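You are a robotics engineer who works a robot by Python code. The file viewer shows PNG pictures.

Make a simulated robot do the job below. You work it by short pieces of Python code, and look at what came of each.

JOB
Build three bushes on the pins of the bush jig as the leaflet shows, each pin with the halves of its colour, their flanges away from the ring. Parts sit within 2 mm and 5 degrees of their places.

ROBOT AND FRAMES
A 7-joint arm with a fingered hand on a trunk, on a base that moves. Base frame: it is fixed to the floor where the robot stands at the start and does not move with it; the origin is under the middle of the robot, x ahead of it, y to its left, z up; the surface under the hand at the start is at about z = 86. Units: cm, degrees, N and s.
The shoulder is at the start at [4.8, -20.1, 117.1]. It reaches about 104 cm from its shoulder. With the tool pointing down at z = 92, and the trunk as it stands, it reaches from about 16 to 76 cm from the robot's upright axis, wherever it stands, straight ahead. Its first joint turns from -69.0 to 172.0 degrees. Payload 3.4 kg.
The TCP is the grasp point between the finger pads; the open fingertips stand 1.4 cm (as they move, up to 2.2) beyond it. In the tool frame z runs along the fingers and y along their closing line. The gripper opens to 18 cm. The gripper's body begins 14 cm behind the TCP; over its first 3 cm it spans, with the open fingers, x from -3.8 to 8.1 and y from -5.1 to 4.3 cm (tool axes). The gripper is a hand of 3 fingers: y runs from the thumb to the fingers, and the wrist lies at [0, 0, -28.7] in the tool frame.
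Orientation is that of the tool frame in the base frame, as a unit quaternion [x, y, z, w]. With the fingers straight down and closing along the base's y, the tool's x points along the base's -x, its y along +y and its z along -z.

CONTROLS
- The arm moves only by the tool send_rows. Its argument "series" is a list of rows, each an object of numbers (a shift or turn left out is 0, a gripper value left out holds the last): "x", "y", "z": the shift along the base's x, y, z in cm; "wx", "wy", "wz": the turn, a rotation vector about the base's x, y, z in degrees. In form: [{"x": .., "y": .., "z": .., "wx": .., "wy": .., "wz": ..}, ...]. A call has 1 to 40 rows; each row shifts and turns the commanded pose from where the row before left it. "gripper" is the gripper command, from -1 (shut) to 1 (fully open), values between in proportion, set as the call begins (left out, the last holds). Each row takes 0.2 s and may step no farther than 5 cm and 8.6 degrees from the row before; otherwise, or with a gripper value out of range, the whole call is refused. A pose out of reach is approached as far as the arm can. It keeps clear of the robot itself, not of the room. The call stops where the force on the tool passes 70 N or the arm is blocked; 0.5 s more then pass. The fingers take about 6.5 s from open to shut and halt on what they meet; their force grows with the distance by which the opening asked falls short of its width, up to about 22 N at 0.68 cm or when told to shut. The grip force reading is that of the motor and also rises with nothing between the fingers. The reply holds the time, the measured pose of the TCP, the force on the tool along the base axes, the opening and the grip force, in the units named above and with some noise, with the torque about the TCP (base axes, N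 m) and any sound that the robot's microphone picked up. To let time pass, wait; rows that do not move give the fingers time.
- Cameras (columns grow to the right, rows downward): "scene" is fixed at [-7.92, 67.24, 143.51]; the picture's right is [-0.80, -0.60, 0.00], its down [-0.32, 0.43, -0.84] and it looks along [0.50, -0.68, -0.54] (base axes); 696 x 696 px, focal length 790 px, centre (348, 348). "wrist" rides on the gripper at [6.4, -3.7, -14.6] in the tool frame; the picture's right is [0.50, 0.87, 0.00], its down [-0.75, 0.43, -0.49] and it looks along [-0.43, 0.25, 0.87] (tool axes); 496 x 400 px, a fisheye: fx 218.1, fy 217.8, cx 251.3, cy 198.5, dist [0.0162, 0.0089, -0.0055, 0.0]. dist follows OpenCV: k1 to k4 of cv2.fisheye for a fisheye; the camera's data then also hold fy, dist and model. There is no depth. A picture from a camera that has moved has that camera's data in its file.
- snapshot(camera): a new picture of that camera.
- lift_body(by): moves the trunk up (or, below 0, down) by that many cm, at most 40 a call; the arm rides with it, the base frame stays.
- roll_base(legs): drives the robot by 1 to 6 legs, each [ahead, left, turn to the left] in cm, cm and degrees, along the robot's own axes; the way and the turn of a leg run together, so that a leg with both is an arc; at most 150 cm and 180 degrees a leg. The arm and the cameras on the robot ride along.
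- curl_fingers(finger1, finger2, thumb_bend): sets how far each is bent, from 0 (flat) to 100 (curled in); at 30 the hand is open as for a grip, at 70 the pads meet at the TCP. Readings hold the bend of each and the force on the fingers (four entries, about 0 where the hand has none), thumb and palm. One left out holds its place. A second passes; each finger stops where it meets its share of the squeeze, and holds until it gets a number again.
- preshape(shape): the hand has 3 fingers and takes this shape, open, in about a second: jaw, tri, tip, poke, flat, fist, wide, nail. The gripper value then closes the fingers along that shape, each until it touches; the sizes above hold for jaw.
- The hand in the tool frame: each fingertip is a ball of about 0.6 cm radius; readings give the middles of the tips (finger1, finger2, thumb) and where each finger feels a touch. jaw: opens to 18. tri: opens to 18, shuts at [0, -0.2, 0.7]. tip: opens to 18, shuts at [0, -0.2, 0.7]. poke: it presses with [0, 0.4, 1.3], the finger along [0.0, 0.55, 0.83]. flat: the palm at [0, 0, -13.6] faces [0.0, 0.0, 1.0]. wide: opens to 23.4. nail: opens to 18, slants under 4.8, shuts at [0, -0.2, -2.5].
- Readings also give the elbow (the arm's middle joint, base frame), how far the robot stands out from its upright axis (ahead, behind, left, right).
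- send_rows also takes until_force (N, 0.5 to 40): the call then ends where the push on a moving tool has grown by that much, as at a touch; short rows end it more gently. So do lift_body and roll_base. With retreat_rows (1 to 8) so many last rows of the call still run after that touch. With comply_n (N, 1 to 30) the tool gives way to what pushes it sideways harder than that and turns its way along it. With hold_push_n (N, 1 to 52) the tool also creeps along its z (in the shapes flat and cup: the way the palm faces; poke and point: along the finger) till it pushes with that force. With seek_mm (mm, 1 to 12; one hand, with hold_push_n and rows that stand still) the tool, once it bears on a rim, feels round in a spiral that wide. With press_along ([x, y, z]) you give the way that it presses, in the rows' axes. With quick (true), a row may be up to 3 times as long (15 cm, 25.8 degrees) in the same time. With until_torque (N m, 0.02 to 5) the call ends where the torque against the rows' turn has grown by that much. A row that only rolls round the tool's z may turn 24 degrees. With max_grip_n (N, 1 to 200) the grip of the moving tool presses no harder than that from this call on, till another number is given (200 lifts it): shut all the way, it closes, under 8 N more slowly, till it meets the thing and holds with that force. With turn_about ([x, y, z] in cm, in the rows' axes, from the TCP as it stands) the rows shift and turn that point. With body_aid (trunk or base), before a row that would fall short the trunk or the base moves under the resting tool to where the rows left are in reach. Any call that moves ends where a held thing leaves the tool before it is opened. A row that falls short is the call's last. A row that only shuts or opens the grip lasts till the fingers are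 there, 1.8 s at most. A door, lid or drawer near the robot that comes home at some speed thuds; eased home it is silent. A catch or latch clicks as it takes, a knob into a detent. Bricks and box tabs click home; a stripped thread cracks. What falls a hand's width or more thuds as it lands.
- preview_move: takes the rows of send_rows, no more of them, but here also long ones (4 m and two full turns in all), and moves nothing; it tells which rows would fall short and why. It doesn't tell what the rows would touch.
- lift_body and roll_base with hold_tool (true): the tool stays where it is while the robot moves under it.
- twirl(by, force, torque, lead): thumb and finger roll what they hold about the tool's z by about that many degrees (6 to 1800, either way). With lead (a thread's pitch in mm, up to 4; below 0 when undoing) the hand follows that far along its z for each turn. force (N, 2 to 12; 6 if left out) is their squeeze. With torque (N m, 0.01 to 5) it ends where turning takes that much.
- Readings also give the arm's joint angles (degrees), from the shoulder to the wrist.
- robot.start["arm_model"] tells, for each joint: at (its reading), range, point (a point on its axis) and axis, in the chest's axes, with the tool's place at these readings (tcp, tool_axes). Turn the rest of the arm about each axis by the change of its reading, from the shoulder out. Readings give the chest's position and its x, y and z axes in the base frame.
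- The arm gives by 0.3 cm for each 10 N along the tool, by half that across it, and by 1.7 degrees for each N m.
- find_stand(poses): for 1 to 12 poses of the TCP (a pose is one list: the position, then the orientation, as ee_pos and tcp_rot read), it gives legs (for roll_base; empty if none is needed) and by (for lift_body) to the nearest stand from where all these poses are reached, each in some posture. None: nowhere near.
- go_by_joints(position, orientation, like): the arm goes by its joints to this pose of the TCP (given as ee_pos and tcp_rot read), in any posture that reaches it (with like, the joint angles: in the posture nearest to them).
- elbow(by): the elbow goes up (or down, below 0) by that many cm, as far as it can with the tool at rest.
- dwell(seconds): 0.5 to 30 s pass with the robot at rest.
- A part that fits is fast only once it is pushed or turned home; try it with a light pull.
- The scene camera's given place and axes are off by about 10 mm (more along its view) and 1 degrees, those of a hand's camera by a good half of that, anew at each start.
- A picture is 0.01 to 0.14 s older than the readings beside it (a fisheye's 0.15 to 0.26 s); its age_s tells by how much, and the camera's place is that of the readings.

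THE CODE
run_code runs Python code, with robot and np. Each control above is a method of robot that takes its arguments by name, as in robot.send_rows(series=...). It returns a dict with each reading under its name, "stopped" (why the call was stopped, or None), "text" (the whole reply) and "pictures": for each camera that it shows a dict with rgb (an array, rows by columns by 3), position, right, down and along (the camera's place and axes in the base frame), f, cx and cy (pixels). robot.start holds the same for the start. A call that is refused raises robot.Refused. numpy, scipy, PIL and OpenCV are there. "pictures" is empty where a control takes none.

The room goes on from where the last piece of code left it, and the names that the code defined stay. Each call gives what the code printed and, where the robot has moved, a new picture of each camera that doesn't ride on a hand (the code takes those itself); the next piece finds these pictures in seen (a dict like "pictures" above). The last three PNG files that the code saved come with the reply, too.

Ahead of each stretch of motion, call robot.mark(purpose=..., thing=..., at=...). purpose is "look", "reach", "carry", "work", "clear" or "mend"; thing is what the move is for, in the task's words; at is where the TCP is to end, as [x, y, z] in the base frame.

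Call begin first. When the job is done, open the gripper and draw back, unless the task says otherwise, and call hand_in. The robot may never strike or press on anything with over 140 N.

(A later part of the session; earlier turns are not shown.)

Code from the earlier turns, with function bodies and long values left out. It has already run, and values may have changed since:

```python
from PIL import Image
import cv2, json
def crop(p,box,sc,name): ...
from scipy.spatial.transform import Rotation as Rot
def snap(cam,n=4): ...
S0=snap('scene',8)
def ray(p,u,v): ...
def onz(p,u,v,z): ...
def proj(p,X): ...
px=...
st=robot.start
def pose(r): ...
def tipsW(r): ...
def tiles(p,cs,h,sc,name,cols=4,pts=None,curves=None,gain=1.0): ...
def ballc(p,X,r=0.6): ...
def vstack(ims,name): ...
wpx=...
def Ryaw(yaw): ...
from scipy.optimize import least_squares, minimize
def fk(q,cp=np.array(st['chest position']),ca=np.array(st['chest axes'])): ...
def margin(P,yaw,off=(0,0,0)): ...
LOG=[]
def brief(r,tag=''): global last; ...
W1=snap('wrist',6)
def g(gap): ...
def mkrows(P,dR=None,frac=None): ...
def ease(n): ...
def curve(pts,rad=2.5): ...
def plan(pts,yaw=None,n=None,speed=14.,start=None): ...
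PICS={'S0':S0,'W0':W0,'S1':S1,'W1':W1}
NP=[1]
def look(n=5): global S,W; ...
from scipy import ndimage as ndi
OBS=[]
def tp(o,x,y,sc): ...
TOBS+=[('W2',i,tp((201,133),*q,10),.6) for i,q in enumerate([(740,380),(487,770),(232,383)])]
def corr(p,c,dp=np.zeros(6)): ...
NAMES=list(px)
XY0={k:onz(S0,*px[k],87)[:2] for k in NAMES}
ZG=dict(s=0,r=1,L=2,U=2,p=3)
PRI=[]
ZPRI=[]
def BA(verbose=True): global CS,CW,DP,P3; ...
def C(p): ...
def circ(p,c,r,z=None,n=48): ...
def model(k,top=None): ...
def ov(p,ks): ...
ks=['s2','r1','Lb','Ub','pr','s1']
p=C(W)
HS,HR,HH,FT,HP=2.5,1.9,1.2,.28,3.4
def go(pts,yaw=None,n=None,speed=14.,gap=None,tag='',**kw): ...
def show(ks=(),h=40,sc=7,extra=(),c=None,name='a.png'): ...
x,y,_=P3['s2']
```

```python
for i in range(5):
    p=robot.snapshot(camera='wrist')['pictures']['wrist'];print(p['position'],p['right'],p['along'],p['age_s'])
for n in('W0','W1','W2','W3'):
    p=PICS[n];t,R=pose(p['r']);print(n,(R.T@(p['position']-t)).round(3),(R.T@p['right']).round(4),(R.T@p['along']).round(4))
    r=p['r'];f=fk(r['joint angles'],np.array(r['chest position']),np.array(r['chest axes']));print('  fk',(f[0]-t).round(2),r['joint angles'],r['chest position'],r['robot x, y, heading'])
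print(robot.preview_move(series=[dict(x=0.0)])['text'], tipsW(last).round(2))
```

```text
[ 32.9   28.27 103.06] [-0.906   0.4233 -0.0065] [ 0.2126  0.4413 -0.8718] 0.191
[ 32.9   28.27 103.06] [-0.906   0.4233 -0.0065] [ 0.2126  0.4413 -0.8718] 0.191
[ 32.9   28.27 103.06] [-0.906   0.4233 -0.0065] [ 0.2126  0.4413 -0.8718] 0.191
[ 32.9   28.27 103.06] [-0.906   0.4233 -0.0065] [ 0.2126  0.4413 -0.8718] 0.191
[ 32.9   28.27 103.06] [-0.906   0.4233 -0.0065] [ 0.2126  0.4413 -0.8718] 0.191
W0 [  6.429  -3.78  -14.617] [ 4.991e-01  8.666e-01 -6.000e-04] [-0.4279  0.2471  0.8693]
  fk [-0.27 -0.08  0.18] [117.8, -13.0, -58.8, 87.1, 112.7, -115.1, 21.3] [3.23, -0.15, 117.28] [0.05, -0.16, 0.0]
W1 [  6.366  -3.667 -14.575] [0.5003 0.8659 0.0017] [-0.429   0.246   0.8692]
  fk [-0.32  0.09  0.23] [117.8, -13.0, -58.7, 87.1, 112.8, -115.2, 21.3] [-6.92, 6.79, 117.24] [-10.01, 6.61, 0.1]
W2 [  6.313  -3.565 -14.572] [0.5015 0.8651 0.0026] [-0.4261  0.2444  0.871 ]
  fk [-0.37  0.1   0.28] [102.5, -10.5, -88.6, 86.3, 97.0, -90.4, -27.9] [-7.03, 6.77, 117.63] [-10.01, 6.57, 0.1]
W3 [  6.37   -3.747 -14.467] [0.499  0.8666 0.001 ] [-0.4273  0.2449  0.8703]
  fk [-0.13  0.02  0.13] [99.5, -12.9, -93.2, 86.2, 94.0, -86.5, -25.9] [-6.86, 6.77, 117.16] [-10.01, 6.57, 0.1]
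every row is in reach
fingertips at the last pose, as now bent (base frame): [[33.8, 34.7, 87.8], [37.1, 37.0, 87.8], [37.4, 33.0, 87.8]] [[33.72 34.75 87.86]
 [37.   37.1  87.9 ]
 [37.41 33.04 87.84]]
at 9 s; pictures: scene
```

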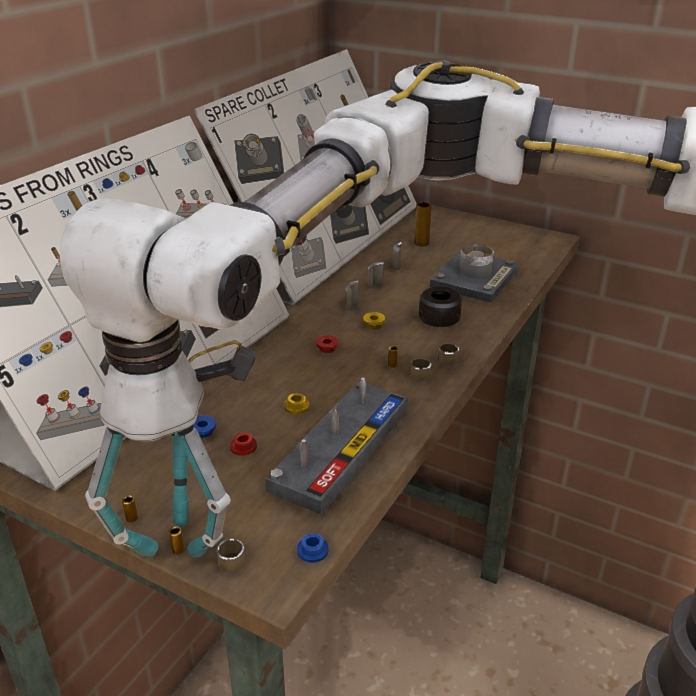

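```python
from scipy.spatial import ConvexHull
al=np.array([-0.4275,0.2468,0.8697]);al/=np.linalg.norm(al);ri=np.array([.5,np.sqrt(.75),0]);BREL=np.stack([ri,np.cross(al,ri),al],1);OREL=np.array([6.38,-3.684,-14.57])
def campose(p):
    B=np.stack([p['right'],p['down'],p['along']],1);R=Rot.from_matrix(B@BREL.T).as_matrix();return p['position']-R@OREL,R
def fixpose(w,s=None):
    t,R=campose(w);r=dict(w['r']);r['ee_pos']=t.round(3).tolist();r['tcp_rot']=Rot.from_matrix(R).as_quat().tolist();w['r']=r
    if s is not None: s['r']=r
    return r
for i in range(4): last=fixpose(PICS['W%d'%i],PICS['S%d'%i]);print(last['ee_pos'],(Rot.from_quat(last['tcp_rot']).as_matrix()[:,2]*57.3).round(2))
def look(n=5):
    global S,W,last
    NP[0]+=1
    S=snap('scene',n);W=snap('wrist',n);W['r']=LOG[-1];last=fixpose(W,S)
    PICS['S%d'%NP[0]]=S;PICS['W%d'%NP[0]]=W;print('pics',NP[0],last['ee_pos'],(pose(last)[1][:2,2]*57.3).round(2))
def solid(k):
    if k[0]=='s': return [[(.6,0),(.6,-HS)]],[.4]
    if k[0]=='L': return [[(.9,0),(1.05,-.2),(1.05,-HH)],[(1.52,-HH+FT),(1.52,-HH)]],[.61]
    if k[0]=='U': return [[(1.52,0),(1.52,-FT)],[(1.05,0),(1.05,-HH+.2),(.9,-HH)]],[.61]
    if k[0]=='r': return [],[1.05,1.33]
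    if k[0]=='p': return [],[.24]
def edgepts(p,k,top):
    hulls,holes=solid(k);H=[];E=[];N=[]
    for h in hulls:
        q=np.vstack([circ(p,top,r,top[2]+dz) for r,dz in h]);H.append(q[ConvexHull(q).vertices])
    def res(poly):
        q=np.vstack([poly,poly[:1]]);s=np.r_[0,np.cumsum(np.linalg.norm(np.diff(q,axis=0),axis=1))];t=np.arange(0,s[-1],.7)
        e=np.stack([np.interp(t,s,q[:,j]) for j in(0,1)],1);d=np.roll(e,-1,0)-np.roll(e,1,0);d/=np.linalg.norm(d,axis=1)[:,None]
        return e,np.c_[d[:,1],-d[:,0]]
    for i,h in enumerate(H):
        e,n=res(h);ok=np.ones(len(e),bool)
        for j,o in enumerate(H):
            if j!=i: ok&=np.array([cv2.pointPolygonTest(o.astype(np.float32),(float(a),float(b)),False)<0 for a,b in e])
        E.append(e[ok]);N.append(n[ok])
    for r in holes:
        e,n=res(circ(p,top,r)[:-1]);E.append(e);N.append(n)
    return np.vstack(E),np.vstack(N)
def teal(p):
    a=p['rgb'];return ndi.binary_dilation((a[...,1]>a[...,0]*1.18)&(a[...,2]<a[...,1]*1.15)&(a[...,1]>45),iterations=2)
def meas(p,k,top,rng=3.):
    E,N=edgepts(p,k,np.array(top));a=p['rgb'];h,w=a.shape[:2]
    if E[:,0].min()<3 or E[:,1].min()<3 or E[:,0].max()>w-4 or E[:,1].max()>h-4: return None
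    if p.get('model')=='fisheye' and np.hypot(E[:,0]-251,E[:,1]-198).max()>243: return None
    ok=~teal(p)[E[:,1].round().astype(int),E[:,0].round().astype(int)];vis=ok.mean();E=E[ok];N=N[ok]
    if vis<.3: return None
    o=np.maximum(E.min(0).astype(int)-12,0);e=E.max(0).astype(int)+13
    ch=[ndi.spline_filter(np.sqrt(a[o[1]:e[1],o[0]:e[0],c]+20.),3) for c in range(3)]
    def sc(d):
        A=(E+d-o+.6*N).T[::-1];B=(E+d-o-.6*N).T[::-1]
        gr=np.sqrt(sum((ndi.map_coordinates(c,A,prefilter=False,mode='nearest')-ndi.map_coordinates(c,B,prefilter=False,mode='nearest'))**2 for c in ch))
        return -np.mean(gr**.7)
    G=[np.array([i,j]) for i in np.arange(-rng,rng+.1,.75) for j in np.arange(-rng,rng+.1,.75)]
    d=min(G,key=sc);s=minimize(sc,d,method='Nelder-Mead',options=dict(xatol=.02,fatol=1e-4,initial_simplex=[d,d+[.4,0],d+[0,.4]]))
    return proj(p,top)[0]+s.x,s.x,-s.fun,vis
LOOSE=[k for k in NAMES if k[0]!='p']
def auto(n,ks=None,add=True):
    global OBS
    p=C(PICS[n]);out=[]
    for k in (ks or LOOSE):
        m=meas(p,k,P3[k])
        if m is None or m[3]<.85 or m[2]<.7: continue
        out.append(f"{k}{m[1].round(2)} q{m[2]:.1f}")
        if add and np.abs(m[1]).max()<3:
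            OBS=[o for o in OBS if (o[0],o[1])!=(n,k)]+[(n,k,tuple(m[0]),.2 if k[0] in'LU' else .35)]
    print(n,'; '.join(out))
for n in('S0','W0','W1','W2','W3'): auto(n)
auto('W3',['pr'])
BA()
```

```text
[35.998, 24.11, 120.152] [-1.00e-01  5.00e-02 -5.73e+01]
[25.889, 30.995, 120.072] [-1.30e-01 -5.00e-02 -5.73e+01]
[37.424, 33.49, 94.103] [-3.00e-02  1.30e-01 -5.73e+01]
[36.078, 34.846, 88.458] [  0.23  -0.39 -57.3 ]
S0 s1[-0.09  0.21] q2.4; s2[-0.13  0.09] q2.4; s3[0.05 0.08] q2.3; r1[-0.49 -0.35] q2.9; r2[-0.51 -0.26] q2.2; r3[ 0.03 -0.08] q2.2; Lr[ 0.01 -0.15] q2.1; Ly[-0.28 -0.19] q2.4; Lb[-0.2  -0.38] q2.1; Ur[-0.02  0.57] q1.9; Uy[0.18 0.26] q2.1; Ub[0.07 0.33] q1.9
W0 s1[-0.26 -0.52] q1.6; s2[ 0.24 -0.4 ] q1.5; s3[-0.05 -0.61] q1.6; r1[-0.48  0.12] q1.2; r2[-0.57 -1.67] q2.4; r3[-1.35  0.9 ] q2.3; Lr[-0.61 -0.59] q1.4; Ly[-0.37 -0.52] q1.9; Lb[ 0.06 -0.62] q1.8; Ur[-0.59 -0.63] q1.4; Uy[-0.65 -0.45] q2.3; Ub[-0.34 -0.38] q1.5
W1 s1[ 0.12 -1.32] q2.0; s2[ 0.17 -0.58] q2.1; s3[ 0.  -0.4] q1.5; r1[-0.24 -0.26] q1.6; r2[-1.37  0.82] q2.2; r3[-0.67  0.03] q1.6; Lr[-0.27 -0.11] q1.6; Lb[-0.26 -0.13] q1.6; Ur[-0.21  0.14] q1.4; Uy[-0.34 -0.1 ] q2.4; Ub[-0.11 -0.29] q1.6
W2 r1[0.22 0.68] q3.6; Lr[0.11 0.56] q1.6; Lb[-0.1   0.32] q1.8; Ub[0.05 0.45] q1.7
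W3 s1[ 0.2  -2.36] q1.7; s2[ 0.09 -2.02] q1.6; r1[-0.87 -1.29] q2.9; Lr[ 1.15 -0.49] q1.5; Lb[-1.64 -0.53] q1.8; Ub[ 1.75 -1.39] q1.6
W3 
CS [ 0.55  0.64 -0.6  -0.16 -0.38 -0.25] CW [ 0.19  0.11 -1.36 -0.05  0.01 -0.27] dl [ 0.12 -0.04] cost 45.8 zsd [0.12 0.13 0.12 0.13]
s1 [43.06 34.74 88.61] [0.06 0.05]
s2 [36.24 34.84 88.61] [0.05 0.04]
s3 [37.71 -3.71 88.61] [0.15 0.13]
r1 [31.11 32.82 87.77] [0.04 0.05]
r2 [33.69 -4.09 87.77] [0.16 0.13]
r3 [32.77 -9.29 87.77] [0.17 0.15]
Lr [41.8 19.9 87.3] [0.07 0.06]
Ly [41.95 10.51 87.3 ] [0.11 0.08]
Lb [25.89 27.14 87.3 ] [0.05 0.06]
Ur [46.88 -1.65 87.3 ] [0.16 0.11]
Uy [ 45.48 -10.5   87.3 ] [0.19 0.14]
Ub [47.25 20.77 87.3 ] [0.08 0.07]
pr [32.82 19.9  91.43] [0.06 0.06]
py [33.63 13.65 91.43] [0.1  0.09]
pb [34.51  7.26 91.43] [0.12 0.11]
[(('W2', 's2'), array([1.6, 0.1])), (('W0', 'r2'), array([-0.8,  3.8])), (('W0', 'r3'), array([ 1. , -3.7])), (('W1', 's1'), array([-0.4,  2.9])), (('W1', 'r2'), array([ 2.1, -1.8]))]
at 9 s; pictures: none, as the robot has not moved
```

```python
OBS=[o for o in OBS if not(o[0] in('W0','W1') and o[1][0] in 'sr')]
BA(False)
x,y,_=P3['s2'];print(P3['s2'])
rows=plan([[x,y,88.4]],yaw=35,n=1)+[dict(x=0.)]*4
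r=robot.send_rows(series=rows,gripper=-1,max_grip_n=10);brief(r);print(r['text'])
look();show(['s2'])
```

```text
[36.25684365 34.84828748 88.58073402]
 t 10.9 pos [36.3, 34.83, 88.44] rot [ 0.12  0.   35.02] F [-0.8, -0.7, 0.1] gap 0.93 gf 9.6 ff [9.3, 9.0, 0.0, 0.1, 9.8, 0.0] tips [[0.85, 0.61, 0.7], [-0.9, 0.59, 0.69], [0.0, -0.78, 0.56]] stop None
    {'mean force': [-0.02, 0.03, 0.3], 'touch': [[0.5, 0.35, 0.73], [-0.57, 0.37, 0.65], [-0.05, -0.41, 0.59]], "joints allow a turn about the tool's z of": [200.0, -140.0]}
clock: 10.9
ee_pos: [36.3, 34.83, 88.44]
tcp_rot: [-0.301, 0.954, 0.001, 0.0]
force: [-0.8, -0.7, 0.1]
mean force: [-0.02, 0.03, 0.3]
wrist_torque: [-0.01, 0.01, -0.02]
finger_gap: 0.93
grasp_force: 9.6
shape: jaw
bend: [68.0, 68.0, 68.0]
finger forces: [9.3, 9.0, 0.0, 0.1, 9.8, 0.0]
fingertips: [[0.85, 0.61, 0.7], [-0.9, 0.59, 0.69], [0.0, -0.78, 0.56]]
touch: [[0.5, 0.35, 0.73], [-0.57, 0.37, 0.65], [-0.05, -0.41, 0.59]]
joint angles: [99.3, -12.7, -93.1, 86.0, 94.0, -86.2, -26.4]
elbow: [31.4, -1.62, 119.41]
joints allow a turn about the tool's z of: [200.0, -140.0]
trunk travel left (down, up): [-27.9, 26.4]
robot x, y, heading: [-10.01, 6.57, 0.1]
stands out: [50.9, 27.9, 34.2, 27.2]
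chest position: [-6.87, 6.77, 117.16]
chest axes: [[0.9954, 0.0019, -0.0962], [-0.0019, 1.0, 0.0004], [0.0962, -0.0002, 0.9954]]
pics 4 [36.315, 34.798, 88.444] [-0.1  -0.01]
at 11 s; pictures: scene, a.png
```

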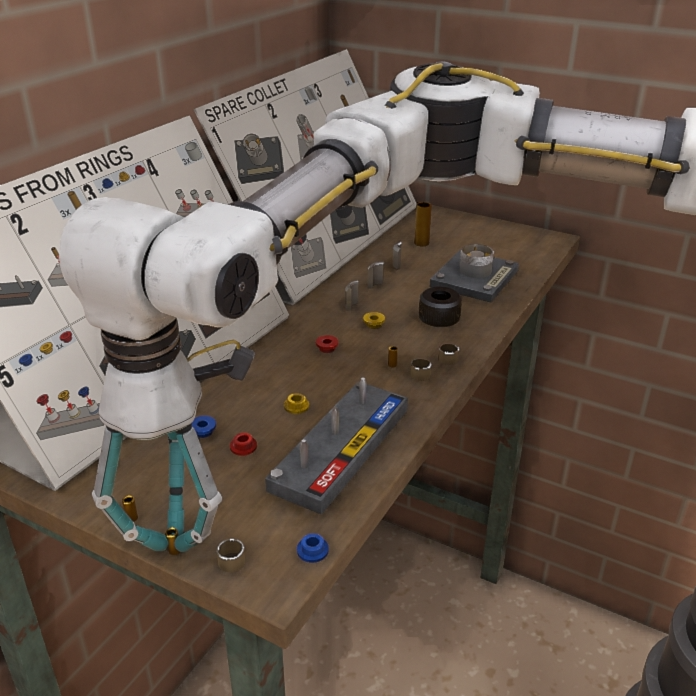

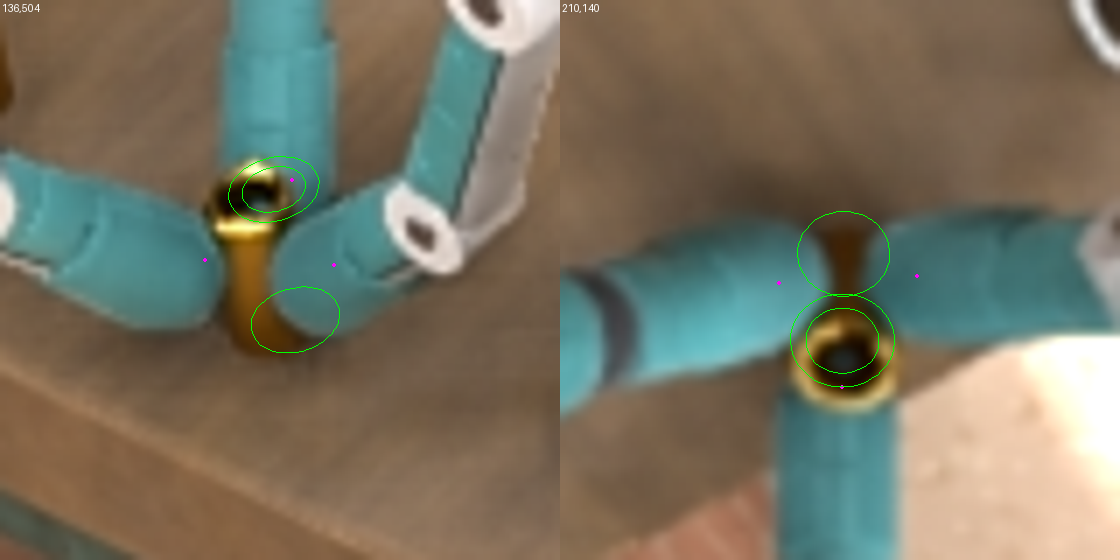

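```python
def ccen(P):
    P=np.array(P)[:,:2];A=2*(P[1:]-P[0]);b=(P[1:]**2).sum(1)-(P[0]**2).sum();c=np.linalg.solve(A,b);return c,np.linalg.norm(P[0]-c)
print(ccen(last['fingertips']),ccen(last['touch']))
LOOSE.remove('s2');auto('W4')
def tri(obs):
    A=np.zeros((3,3));b=np.zeros(3)
    for p,uv in obs:
        d=ray(p,*uv);M=np.eye(3)-np.outer(d,d);A+=M;b+=M@p['position']
    X=np.linalg.solve(A,b);return X,[(proj(p,X)[0]-uv).round(2) for p,uv in obs]
g0=P3['s2']+[.1,.3,0]
ms=meas(C(S),'s',g0);mw=meas(C(W),'s',g0);print(ms,mw)
X,e=tri([(C(S),ms[0]),(C(W),mw[0])]);t,R=pose(last);print(X,e,R.T@(X-t))
show([],h=22,sc=13,extra=model('s',X))
print({k:v.round(2) for k,v in DP.items()})
```

```text
(array([-0.02028338,  0.18729559]), np.float64(0.9675082303267925)) (array([-0.0387224 ,  0.16085174]), np.float64(0.5709631228802783))
W4 r1[-0.03 -1.57] q3.4; Lr[-0.5  -1.85] q1.6; Lb[-0.07 -1.92] q1.7; Ub[-0.8  -1.64] q1.6
(array([171.52622985, 531.810344  ]), array([ 0.02542419, -0.12703247]), np.float64(2.1877063660511875), np.float64(0.41007194244604317)) (array([250.38543151, 191.83652943]), array([0.08310852, 0.14815826]), np.float64(2.45688828379577), np.float64(0.47101449275362317))
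[36.34919332 35.15060843 88.60512337] [array([-0.02, -0.01]), array([ 0.01, -0.02])] [-0.22935037  0.26994029 -0.1612243 ]
{'W0': array([ 0.04,  0.  , -0.04,  0.12, -0.14,  0.07]), 'W1': array([-0.01,  0.01,  0.01,  0.05,  0.01, -0.03]), 'W2': array([ 0.01, -0.07, -0.06, -0.01,  0.  , -0.01]), 'W3': array([ 0.01,  0.05,  0.1 , -0.07, -0.04,  0.01])}
at 11 s; pictures: a.png
```

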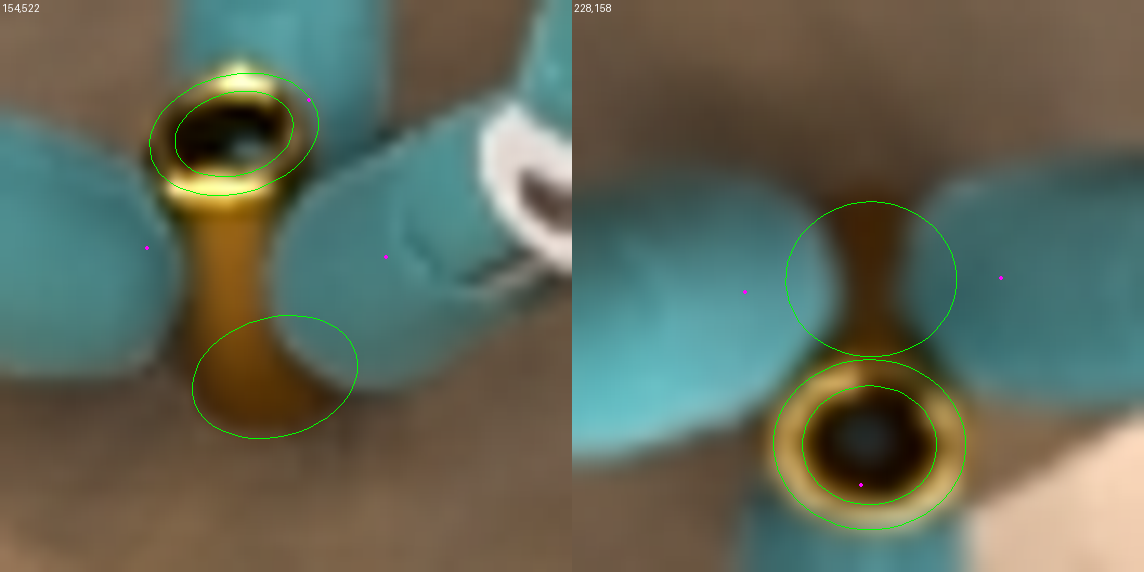

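```python
HELD={'s2':dict(xy=[-.035,.17],z=-.16,on=4,sg=.04)}; HOBS=[('S4','s2',tuple(ms[0]),.3),('W4','s2',tuple(mw[0]),.25)]
SP=np.array([.08,.08,.06,.15,.15,.15])
def truepose(r,dp):
    t,R=pose(r);return t+dp[:3],Rot.from_rotvec(np.radians(dp[3:])).as_matrix()@R
XL={}
def BA(verbose=True):
    global CS,CW,P3,DP,HP3
    ws=sorted({int(o[0][1:]) for o in OBS+HOBS if o[0][0]=='W'});hk=list(HELD)
    def unpack(x):
        P={k:np.r_[x[18+2*i:20+2*i],x[12+ZG[k[0]]]] for i,k in enumerate(NAMES)}
        b=18+2*len(NAMES);dp={w:x[b+6*i:b+6*i+6] for i,w in enumerate(ws)};b+=6*len(ws)
        return x[:6],x[6:12],P,dp,x[16:18],{k:x[b+3*i:b+3*i+3] for i,k in enumerate(hk)}
    byn={}
    for o in OBS: byn.setdefault(o[0],[]).append(o)
    def res(x,lab=False):
        cs,cw,P,dp,dl,H=unpack(x);out=[];L=[]
        cS=corr(S0,cs);cam={w:corr(PICS['W%d'%w],cw,dp[w]) for w in ws};ps={w:truepose(PICS['W%d'%w]['r'],dp[w]) for w in ws}
        cm=lambda n:cS if n[0]=='S' else cam[int(n[1:])]
        for n,os_ in byn.items():
            e=(proj(cm(n),[P[o[1]] for o in os_])-np.array([o[2] for o in os_]))/np.array([o[3] for o in os_])[:,None];out+=list(e);L+=[(n,o[1]) for o in os_]
        for n,i,uv,sg in TOBS:
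            t,R=ps[int(n[1:])];q=np.array(PICS[n]['r']['fingertips'][i]);q=q+np.r_[q[:2]/np.linalg.norm(q[:2])*dl[0],dl[1]]
            out.append((proj(cm(n),t+R@q)[0]-uv)/sg);L.append((n,i))
        for n,k,uv,sg in HOBS:
            t,R=ps[int(n[1:])];out.append((proj(cm(n),t+R@H[k])[0]-uv)/sg);L.append((n,'held '+k))
        for k in hk:
            h=HELD[k];out.append((H[k][:2]-h['xy'])/h['sg']);L.append(('heldxy',k))
            if h.get('on') is not None:
                t,R=ps[h['on']];out.append(np.array([((t+R@H[k])[2]-P[k][2])/.04]));L.append(('heldz',k))
        for k,xy,sg in PRI: out.append((P[k][:2]-xy)/sg);L.append(('pri',k))
        out.append((P['pr']+P['pb']-2*P['py'])[:2]/.01);L.append('line')
        if lab: return list(zip(L,out))
        out+=[np.array([(x[12+ZG[k]]-z)/sg]) for k,z,sg in ZPRI]
        out+=[cs/np.array([1,1,1.5,1,1,1]),cw/np.array([.5,.5,.8,.6,.6,.6]),(dl-[0.05,-0.05])/.1]+[dp[w]/SP for w in ws]
        return np.concatenate(out)
    x0=np.r_[CS,CW,P3['s1'][2],P3['r1'][2],P3['Lr'][2],P3['pr'][2],.1,0,np.concatenate([P3[k][:2] for k in NAMES]),np.concatenate([DP.get(w,np.zeros(6))+1e-6 for w in ws]),np.concatenate([[*HELD[k]['xy'],HELD[k]['z']] for k in hk])]
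    s=least_squares(res,x0,loss='soft_l1',f_scale=2,ftol=1e-5);CS,CW,P3,DP,dl,HP3=unpack(s.x)
    sd=np.sqrt(np.diag(np.linalg.inv(s.jac.T@s.jac)))
    if verbose:
        print('CS',CS.round(2),'CW',CW.round(2),'dl',dl.round(2),'cost',round(s.cost,1),'zsd',sd[12:16].round(2))
        print('; '.join(f"{k}{P3[k].round(2)}" for k in NAMES))
        print('DP',{w:DP[w].round(2).tolist() for w in ws[-6:]},'H',{k:v.round(2).tolist() for k,v in HP3.items()})
        print([(l,o.round(1).tolist()) for l,o in res(s.x,True) if np.abs(o).max()>2])
BA()
```

```text
CS [ 0.42  0.64 -0.5  -0.13 -0.24 -0.23] CW [ 0.23  0.11 -1.35  0.02 -0.09 -0.25] dl [ 0.12 -0.04] cost 26.7 zsd [0.12 0.13 0.13 0.13]
s1[43.01 34.65 88.68]; s2[36.2  34.75 88.68]; s3[37.66 -3.83 88.68]; r1[31.07 32.75 87.85]; r2[33.59 -4.09 87.85]; r3[32.59 -9.25 87.85]; Lr[41.73 19.82 87.36]; Ly[41.87 10.44 87.36]; Lb[25.87 27.08 87.36]; Ur[46.78 -1.73 87.36]; Uy[ 45.37 -10.58  87.36]; Ub[47.17 20.68 87.36]; pr[32.76 19.86 91.49]; py[33.6  13.54 91.49]; pb[34.43  7.23 91.49]
DP {0: [0.04, 0.02, -0.03, 0.09, -0.09, 0.04], 1: [-0.01, 0.01, 0.01, 0.05, 0.0, -0.06], 2: [-0.02, -0.13, -0.04, -0.01, 0.02, -0.03], 3: [-0.01, -0.01, 0.15, -0.08, -0.06, -0.01], 4: [0.01, 0.09, -0.04, -0.11, -0.01, 0.05]} H {'s2': [-0.09, 0.2, -0.33]}
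[]
at 11 s; pictures: none, as the robot has not moved
```

```python
def adopt():
    global last
    t,R=truepose(PICS['W%d'%NP[0]]['r'],DP[NP[0]]);last=dict(last);last['ee_pos']=t.tolist();last['tcp_rot']=Rot.from_matrix(R).as_quat().tolist();return t,R
t,R=adopt();R35=Ryaw(35).as_matrix()
off=R35@HP3['s2'];tg=P3['pr']+[0,0,HS+.6]-off;print(tg)
robot.mark(purpose='carry',thing='first brass sleeve, onto the red pin',at=[float(tg[0]),float(tg[1]),90.3])
go([[t[0],t[1],95.2],[tg[0],tg[1]+1.5,95.2],tg],speed=11)
look();auto('W5');show(['pr','py'],extra=model('s',pose(last)[0]+pose(last)[1]@HP3['s2']))
crop(W,(0,0,496,400),2.4,'w.png')
```

```text
[32.80734946 19.6386006  94.2581224 ]
 t 13.8 pos [32.85, 19.62, 94.22] rot [ 0.35 -0.12 35.02] F [-0.2, 0.2, -0.1] gap 0.92 gf 10.0 ff [9.2, 9.3, 0.0, 0.0, 9.2, 0.1] tips [[0.85, 0.61, 0.7], [-0.9, 0.59, 0.69], [0.0, -0.78, 0.56]] stop None
    {'touch': [[0.47, 0.42, 0.65], [-0.69, 0.45, 0.59], [0.08, -0.4, 0.67]], "joints allow a turn about the tool's z of": [230.0, -150.0]}
pics 5 [32.867, 19.454, 94.19] [-0.11  0.23]
W5 s1[-0.71 -2.49] q1.9; r1[-0.88 -2.26] q3.2; Ly[-0.02 -2.13] q1.8; Ur[ 0.36 -1.59] q1.6
at 14 s; pictures: scene, a.png, w.png
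```

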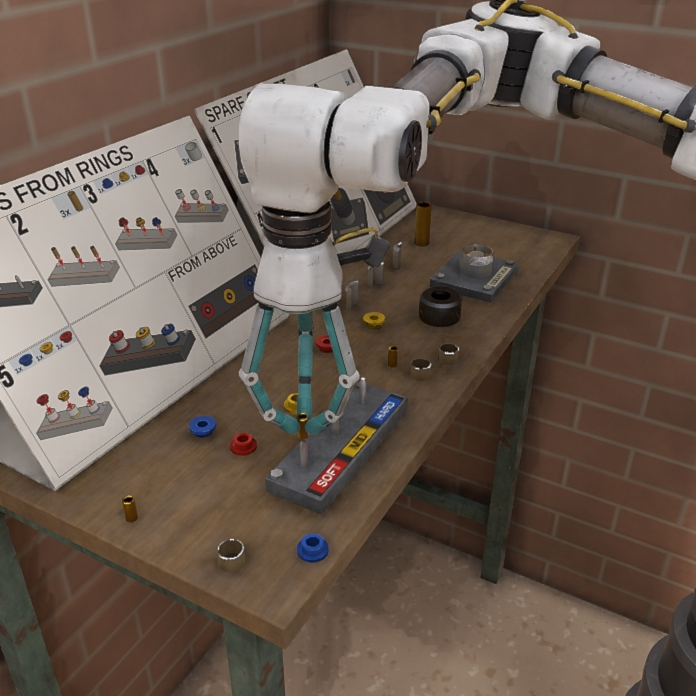

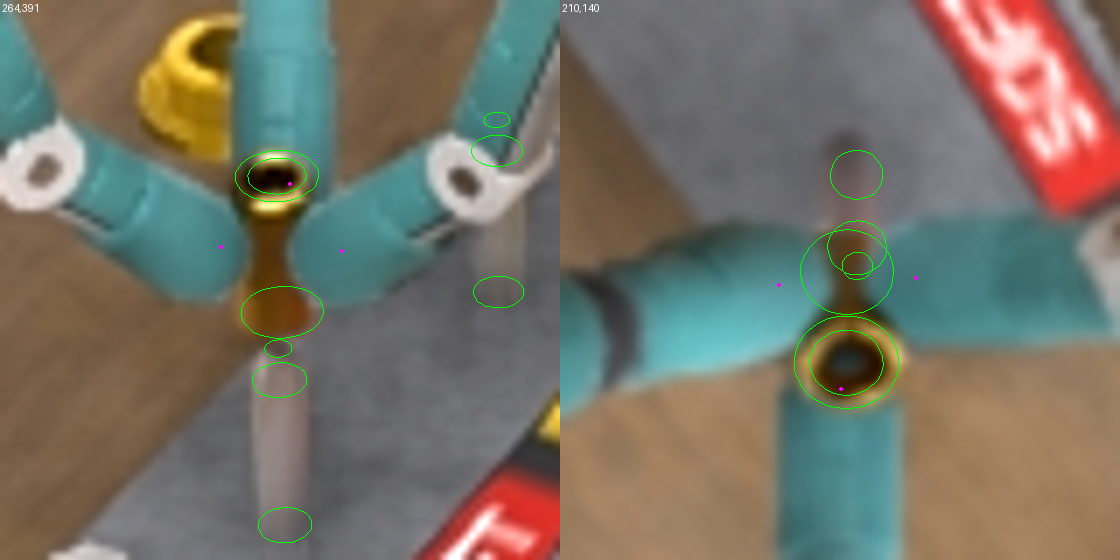

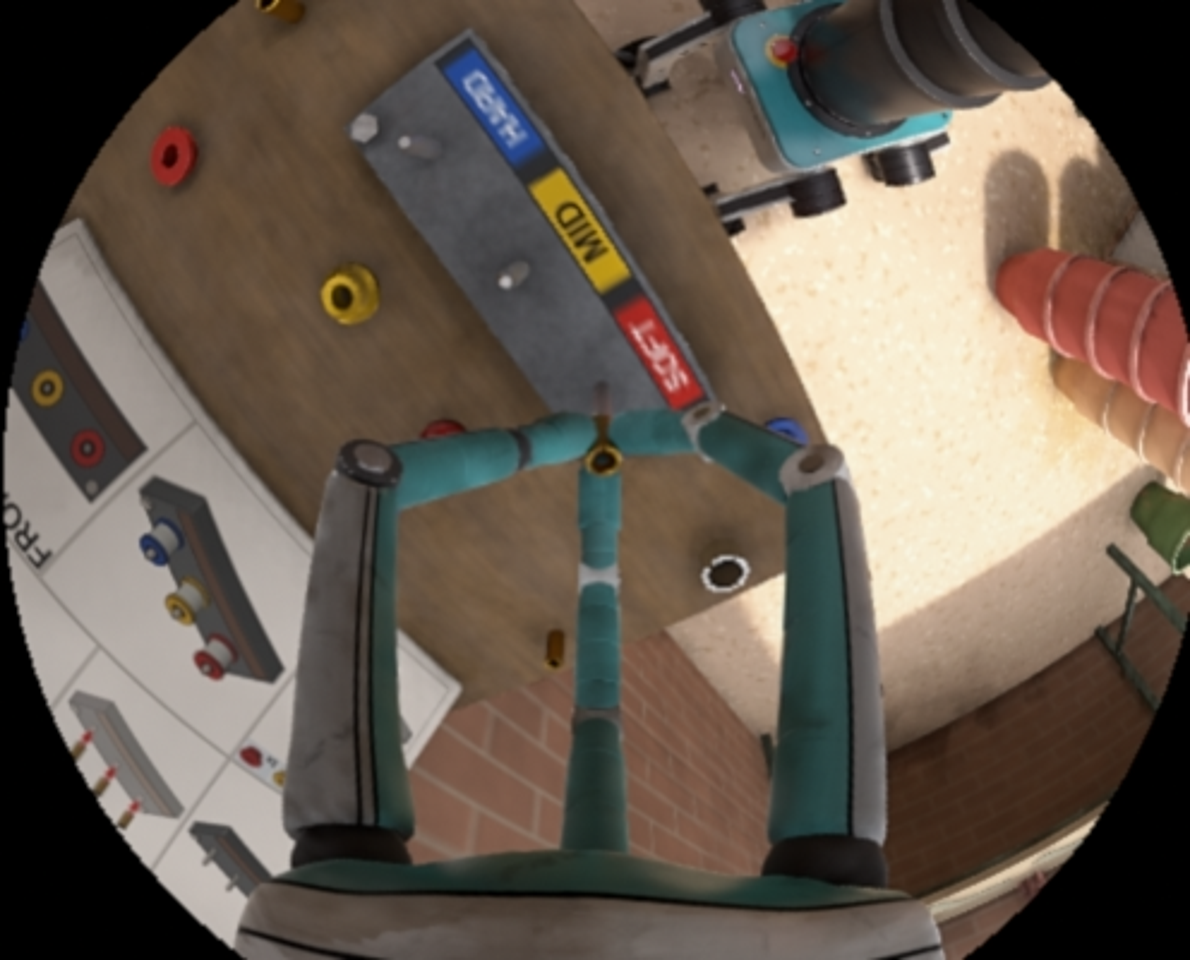

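```python
def fuse(w,s,raw):
    if 'rawcam' not in w: w['rawcam']={k:np.array(w[k]) for k in('position','right','down','along')}
    tc,Rc=campose(w['rawcam']);te,Re=pose(raw);R=Rot.from_matrix([Rc,Re]).mean().as_matrix()
    t=.55*te+.45*(w['rawcam']['position']-R@OREL);B=R@BREL
    w.update(position=t+R@OREL,right=B[:,0],down=B[:,1],along=B[:,2])
    r=dict(raw);r['ee_pos']=t.round(3).tolist();r['tcp_rot']=Rot.from_matrix(R).as_quat().tolist();w['r']=s['r']=r;return r
raws=[{k:v for k,v in st.items() if k!='pictures'}]+LOG
for i in range(6): last=fuse(PICS['W%d'%i],PICS['S%d'%i],raws[i]);print(last['ee_pos'])
def look(n=5):
    global S,W,last
    NP[0]+=1
    S=snap('scene',n);W=snap('wrist',n);last=fuse(W,S,LOG[-1])
    PICS['S%d'%NP[0]]=S;PICS['W%d'%NP[0]]=W;print('pics',NP[0],last['ee_pos'],(pose(last)[1][:2,2]*57.3).round(2))
SP=np.array([.05,.05,.05,.12,.12,.12])
def blob(p,uv,h=4):
    a=p['rgb'].mean(2);u,v=np.round(uv).astype(int);w=a[v-h:v+h+1,u-h:u+h+1];j,i=np.unravel_index(w.argmax(),w.shape);u+=i-h;v+=j-h
    w=a[v-h:v+h+1,u-h:u+h+1];th=np.median(w)+.55*(w.max()-np.median(w));m=np.clip(w-th,0,None);c=ndi.center_of_mass(m);return np.array([u-h+c[1],v-h+c[0]]),w.max()-np.median(w)
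pts=[]
for k in('py','pb'):
    q,c=blob(W,proj(C(W),P3[k])[0]);print(k,q,c,proj(C(W),P3[k]));pts.append(q);OBS.append(('W5',k,tuple(q),.3))
def heldobs(k,rng=2.25):
    t,R=pose(last);X=t+R@HP3[k];n=NP[0]
    for nm,p,sg in(('S',S,.3),('W',W,.25)):
        m=meas(C(p),k,X,rng)
        if m is not None: print('held',nm,m[1].round(2),round(m[2],1),round(m[3],2));HOBS.append((nm+str(n),k,tuple(m[0]),sg))
heldobs('s2');BA();t,R=adopt()
def CWn(n=None):
    n=NP[0] if n is None else n;return corr(PICS['W%d'%n],CW,DP.get(n,np.zeros(6)))
def show(ks=(),h=32,sc=9,extra=(),c=None,name='a.png'):
    T=tipsW(last);ims=[]
    for p in(C(S),CWn()):
        ims.append(tiles(p,[proj(p,T.mean(0)-[0,0,1.5] if c is None else c)[0]],h,sc,None,pts=proj(p,T),curves=ov(p,ks)+[circ(p,*m) for m in extra],gain=1.4))
    o=Image.new('RGB',(ims[0].width*2,ims[0].height));o.paste(ims[0],(0,0));o.paste(ims[1],(ims[0].width,0));o.save(name)
X=t+R@HP3['s2'];print('top',X,'pin',P3['pr']);show(['pr'],extra=model('s',X))
tiles(W,pts,16,14,'w.png',pts=pts,curves=ov(CWn(),['py','pb']),gain=1.3)
```

```text
[36.019, 24.158, 120.122]
[25.862, 30.995, 120.064]
[37.426, 33.451, 94.117]
[36.043, 34.893, 88.522]
[36.306, 34.824, 88.446]
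[32.863, 19.553, 94.212]
py [210.38828056 116.98520272] 98.46666666666665 [[211.21490519 119.25013962]]
pb [168.23446657  58.74683027] 69.93333333333332 [[168.73303635  60.47529673]]
held S [-0.33  0.15] 2.2 0.42
held W [0.69 0.45] 2.1 0.48
CS [ 0.54  0.58 -0.67 -0.16 -0.31 -0.3 ] CW [ 0.22  0.07 -1.4  -0.1  -0.08 -0.36] dl [ 0.13 -0.04] cost 37.9 zsd [0.12 0.12 0.12 0.12]
s1[43.04 34.66 88.63]; s2[36.2  34.76 88.63]; s3[37.73 -3.92 88.63]; r1[31.05 32.74 87.79]; r2[33.65 -4.21 87.79]; r3[32.66 -9.39 87.79]; Lr[41.77 19.8  87.3 ]; Ly[41.91 10.41 87.3 ]; Lb[25.85 27.04 87.3 ]; Ur[46.86 -1.78 87.3 ]; Uy[ 45.46 -10.67  87.3 ]; Ub[47.23 20.67 87.3 ]; pr[32.79 19.79 91.4 ]; py[33.65 13.43 91.4 ]; pb[34.5   7.08 91.4 ]
DP {0: [0.01, -0.01, -0.01, 0.05, -0.03, 0.01], 1: [-0.01, -0.0, 0.01, 0.01, 0.03, -0.06], 2: [-0.02, -0.09, -0.07, -0.02, 0.05, 0.03], 3: [0.02, -0.04, 0.05, -0.06, -0.04, -0.01], 4: [0.01, 0.07, -0.06, -0.03, 0.01, 0.0], 5: [-0.0, 0.08, 0.08, 0.04, -0.11, 0.04]} H {'s2': [-0.09, 0.23, -0.32]}
[]
top [32.80286188 19.86844449 94.61417232] pin [32.78933136 19.78500523 91.39555691]
at 14 s; pictures: a.png, w.png
```

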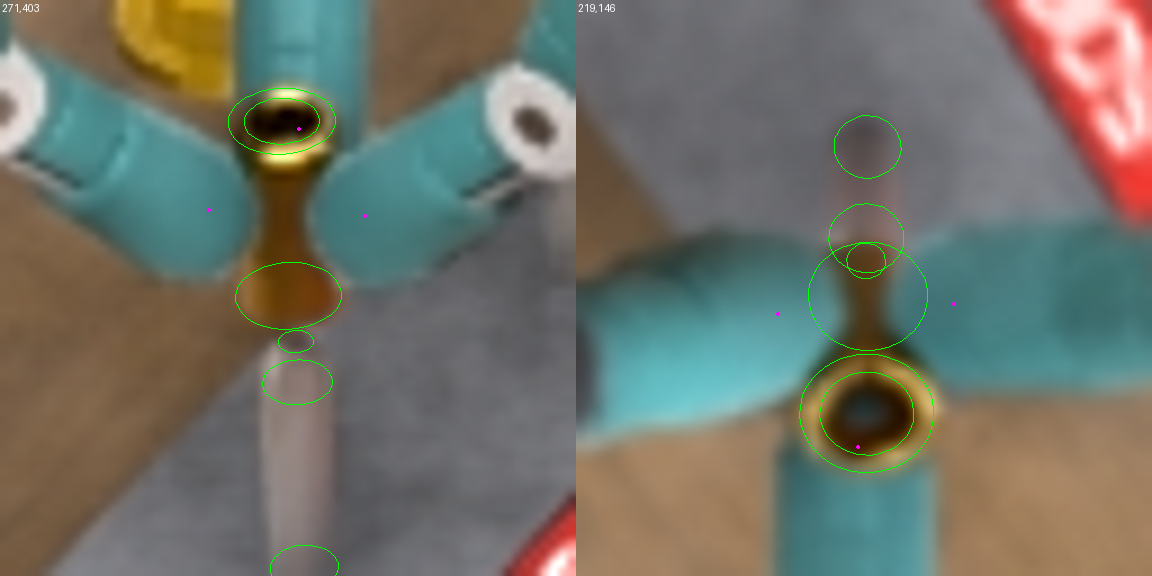

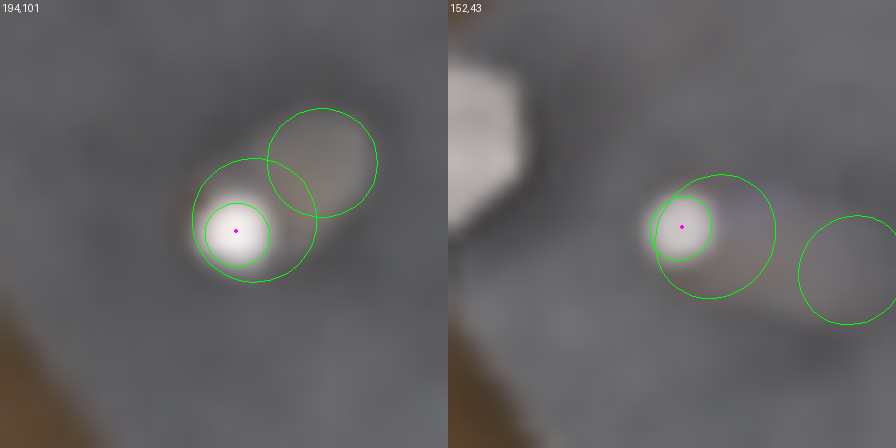

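```python
def down(dxy,steps,f=3.,tag='down',**kw):
    rows=[dict(z=-float(s)) for s in steps];rows[0].update(x=float(dxy[0]),y=float(dxy[1]))
    z0=pose(last)[0][2]
    r=robot.send_rows(series=rows,until_force=f,**kw);brief(r,tag);print('went',round(z0-r['ee_pos'][2],2),'of',round(sum(steps),2));return r
d=(P3['pr']-X)[:2]
r=down(d,[.2,.25,.2,.2,.2,.25,.35,.45,.5,.5,.4,.3,.2,.1,.1,.1,.05])
look();auto('W6');heldobs('s2');BA();t,R=adopt();X=t+R@HP3['s2'];print('top',X,'pin',P3['pr']);show(['pr'],extra=model('s',X))
```

```text
down t 17.5 pos [32.88, 19.65, 90.28] rot [ 0.23  0.   35.02] F [-0.6, 1.2, 2.1] gap 0.76 gf 10.2 ff [9.9, 9.6, 0.0, 0.1, 8.5, 0.1] tips [[0.85, 0.61, 0.7], [-0.9, 0.59, 0.69], [-0.03, -0.78, 0.73]] stop stopped in row 16: the force on the tool changed by as much as was asked; the commanded pose now lies on the row's line, as far along as the tool got
    {'touch': [[0.49, 0.41, 0.67], [-0.53, 0.4, 0.71], [0.03, -0.47, 0.63]], "joints allow a turn about the tool's z of": [190.0, -150.0], 'stopped in row 16': "the force on the tool changed by as much as was asked; the commanded pose now lies on the row's line, as far along as the tool got"}
went 4.02 of 4.35
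pics 6 [32.844, 19.643, 90.325] [-0.13  0.14]
W6 s1[0.4  0.85] q2.2; r1[0.57 0.84] q3.2; Ly[0.46 0.97] q1.8
held S [ 0.62 -0.23] 1.5 0.48
held W [ 0.62 -1.7 ] 1.4 0.45
CS [ 0.51  0.61 -0.58 -0.17 -0.3  -0.26] CW [ 0.2   0.09 -1.38 -0.06 -0.05 -0.28] dl [ 0.12 -0.04] cost 50.1 zsd [0.12 0.12 0.12 0.12]
s1[43.03 34.67 88.65]; s2[36.2  34.78 88.65]; s3[37.69 -3.83 88.65]; r1[31.06 32.77 87.81]; r2[33.61 -4.1  87.81]; r3[32.61 -9.27 87.81]; Lr[41.74 19.83 87.32]; Ly[41.87 10.46 87.32]; Lb[25.86 27.08 87.32]; Ur[46.8  -1.71 87.32]; Uy[ 45.4  -10.58  87.32]; Ub[47.19 20.7  87.32]; pr[32.78 19.82 91.4 ]; py[33.64 13.48 91.4 ]; pb[34.49  7.13 91.4 ]
DP {1: [-0.01, 0.0, 0.01, 0.02, 0.0, -0.04], 2: [-0.02, -0.08, -0.06, -0.02, 0.04, 0.03], 3: [0.01, -0.03, 0.07, -0.07, -0.05, -0.02], 4: [0.0, 0.09, -0.03, -0.02, 0.03, -0.01], 5: [-0.0, 0.12, 0.09, 0.06, -0.1, 0.05], 6: [0.0, -0.05, -0.02, -0.06, 0.02, -0.03]} H {'s2': [-0.07, 0.23, -0.3]}
[(('W4', 'held s2'), [2.5, -2.8]), (('W5', 'held s2'), [-0.4, -2.7]), (('W6', 'held s2'), [-1.8, 5.3])]
top [32.77471395 19.81409138 90.60286835] pin [32.78346527 19.82288264 91.39702349]
at 18 s; pictures: scene, a.png
```

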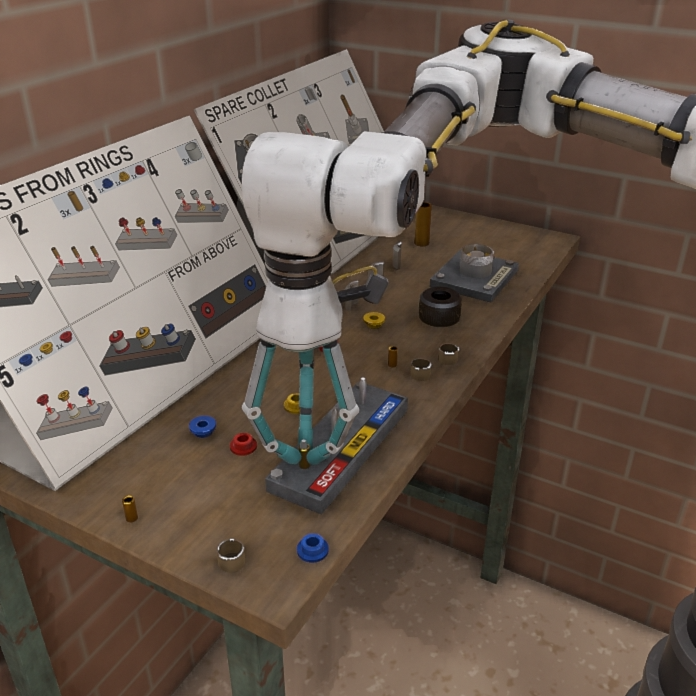

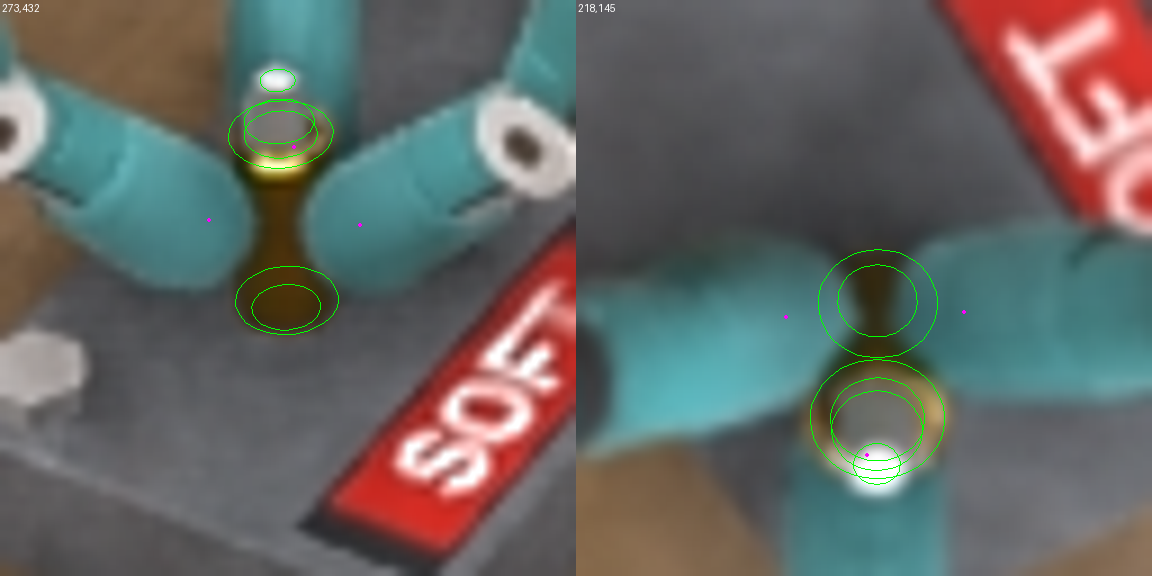

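```python
HOBS=[o for o in HOBS if o[0][1:]!='6']
def pinobs(ks=('pr','py','pb')):
    n='W%d'%NP[0];p=CWn()
    for k in ks:
        uv=proj(p,P3[k])[0]
        if not(12<uv[0]<480 and 12<uv[1]<385): continue
        q,c=blob(W,uv);print(k,(q-uv).round(2),round(c),end='; ')
        if c>55 and np.abs(q-uv).max()<2.5: OBS.append((n,k,tuple(q),.3))
    print()
pinobs()
def fl(v): return [round(float(x),2) for x in v]
GOFF=np.array([-.04,.15,0])
def leave_and_reach(k,zt,thing,gap,zup=94.0,yaw=35,wait=2,goff=GOFF,speed=14,rel='the part'):
    t,R=pose(last);tg=np.r_[P3[k][:2],zt]-Ryaw(yaw).as_matrix()@goff
    robot.mark(purpose='clear',thing=rel,at=fl([t[0],t[1],zup]))
    r=robot.send_rows(series=[dict(x=0.)],gripper=g(gap));brief(r,'open')
    robot.mark(purpose='reach',thing=thing,at=fl(tg))
    t2=np.array(r['ee_pos']);rows=plan([[t[0],t[1],zup+.8],[tg[0],tg[1],zup+.5],tg],yaw,None,speed,start=.6*t+.4*t2)
    r=robot.send_rows(series=rows);brief(r,'reach');print('aim',tg.round(2))
leave_and_reach('s1',88.45,'second brass sleeve',3.2,rel='first brass sleeve')
look();auto('W7');pinobs(['pr']);BA();t,R=adopt();print(t,R.T@(P3['s1']-t));show(['s1'])
def jigview(extra=(),name='b.png',h=22,sc=9):
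    p=C(S);cs=[proj(p,P3[k]-[0,0,2])[0] for k in('pr','py','pb')]
    vstack([tiles(p,cs,h,sc,None,curves=[circ(p,*m) for m in extra],gain=1.4),tiles(p,cs,h,sc,None,gain=1.4)],name)
ZJ=88.0
jigview(model('s',np.r_[P3['pr'][:2],ZJ+HS]))
```

```text
pr [0.18 0.76] 113; py [0.23 0.7 ] 53; pb [0.47 0.03] 55; 
open t 18.7 pos [32.76, 19.6, 90.31] rot [ 0.12  0.   35.02] F [0.5, 0.6, 0.7] gap 3.28 gf 0.1 ff [0.1, 0.0, 0.0, 0.0, 0.2, 0.0] tips [[1.89, 1.09, 0.71], [-1.94, 1.14, 0.65], [0.05, -2.13, 0.66]] stop None
    {'mean force': [-0.43, 0.4, 0.78], "joints allow a turn about the tool's z of": [190.0, -150.0]}
reach t 21.5 pos [42.89, 34.59, 88.45] rot [ 0.12  0.12 35.02] F [-0.8, -0.6, -0.8] gap 3.29 gf 0.2 ff [0.1, 0.0, 0.0, 0.0, 0.0, 0.0] tips [[1.89, 1.09, 0.71], [-1.94, 1.14, 0.65], [0.05, -2.13, 0.66]] stop None
    {"joints allow a turn about the tool's z of": [210.0, -130.0]}
aim [43.08 34.53 88.45]
pics 7 [42.922, 34.526, 88.442] [-0.18  0.01]
W7 s1[ 0.99 -3.23] q2.0; r1[-0.24 -2.46] q3.7; Lb[-0.84 -1.43] q1.9; Ub[ 2.3  -2.01] q1.7

CS [ 0.35  0.56 -0.5  -0.2  -0.19 -0.36] CW [ 0.21  0.11 -1.36  0.04 -0.03 -0.25] dl [ 0.12 -0.04] cost 49.9 zsd [0.12 0.12 0.12 0.12]
s1[42.99 34.63 88.63]; s2[36.18 34.74 88.63]; s3[37.68 -3.88 88.63]; r1[31.03 32.73 87.81]; r2[33.59 -4.15 87.81]; r3[32.6  -9.33 87.81]; Lr[41.69 19.83 87.33]; Ly[41.82 10.46 87.33]; Lb[25.84 27.05 87.33]; Ur[46.74 -1.7  87.33]; Uy[ 45.34 -10.57  87.33]; Ub[47.11 20.7  87.33]; pr[32.76 19.83 91.43]; py[33.59 13.5  91.43]; pb[34.43  7.16 91.43]
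DP {2: [-0.04, -0.1, -0.1, 0.01, 0.06, 0.02], 3: [-0.01, -0.06, 0.04, -0.04, -0.02, -0.01], 4: [-0.02, 0.05, -0.07, -0.02, 0.03, -0.0], 5: [-0.03, 0.13, 0.08, 0.05, -0.12, 0.02], 6: [-0.01, -0.08, -0.03, -0.02, 0.02, 0.01], 7: [0.11, 0.09, 0.16, -0.09, 0.01, -0.04]} H {'s2': [-0.08, 0.23, -0.33]}
[(('heldz', 's2'), [2.0])]
[43.02804091 34.612337   88.60255229] [ 0.02247916  0.04180563 -0.0249367 ]
at 22 s; pictures: scene, a.png, b.png
```

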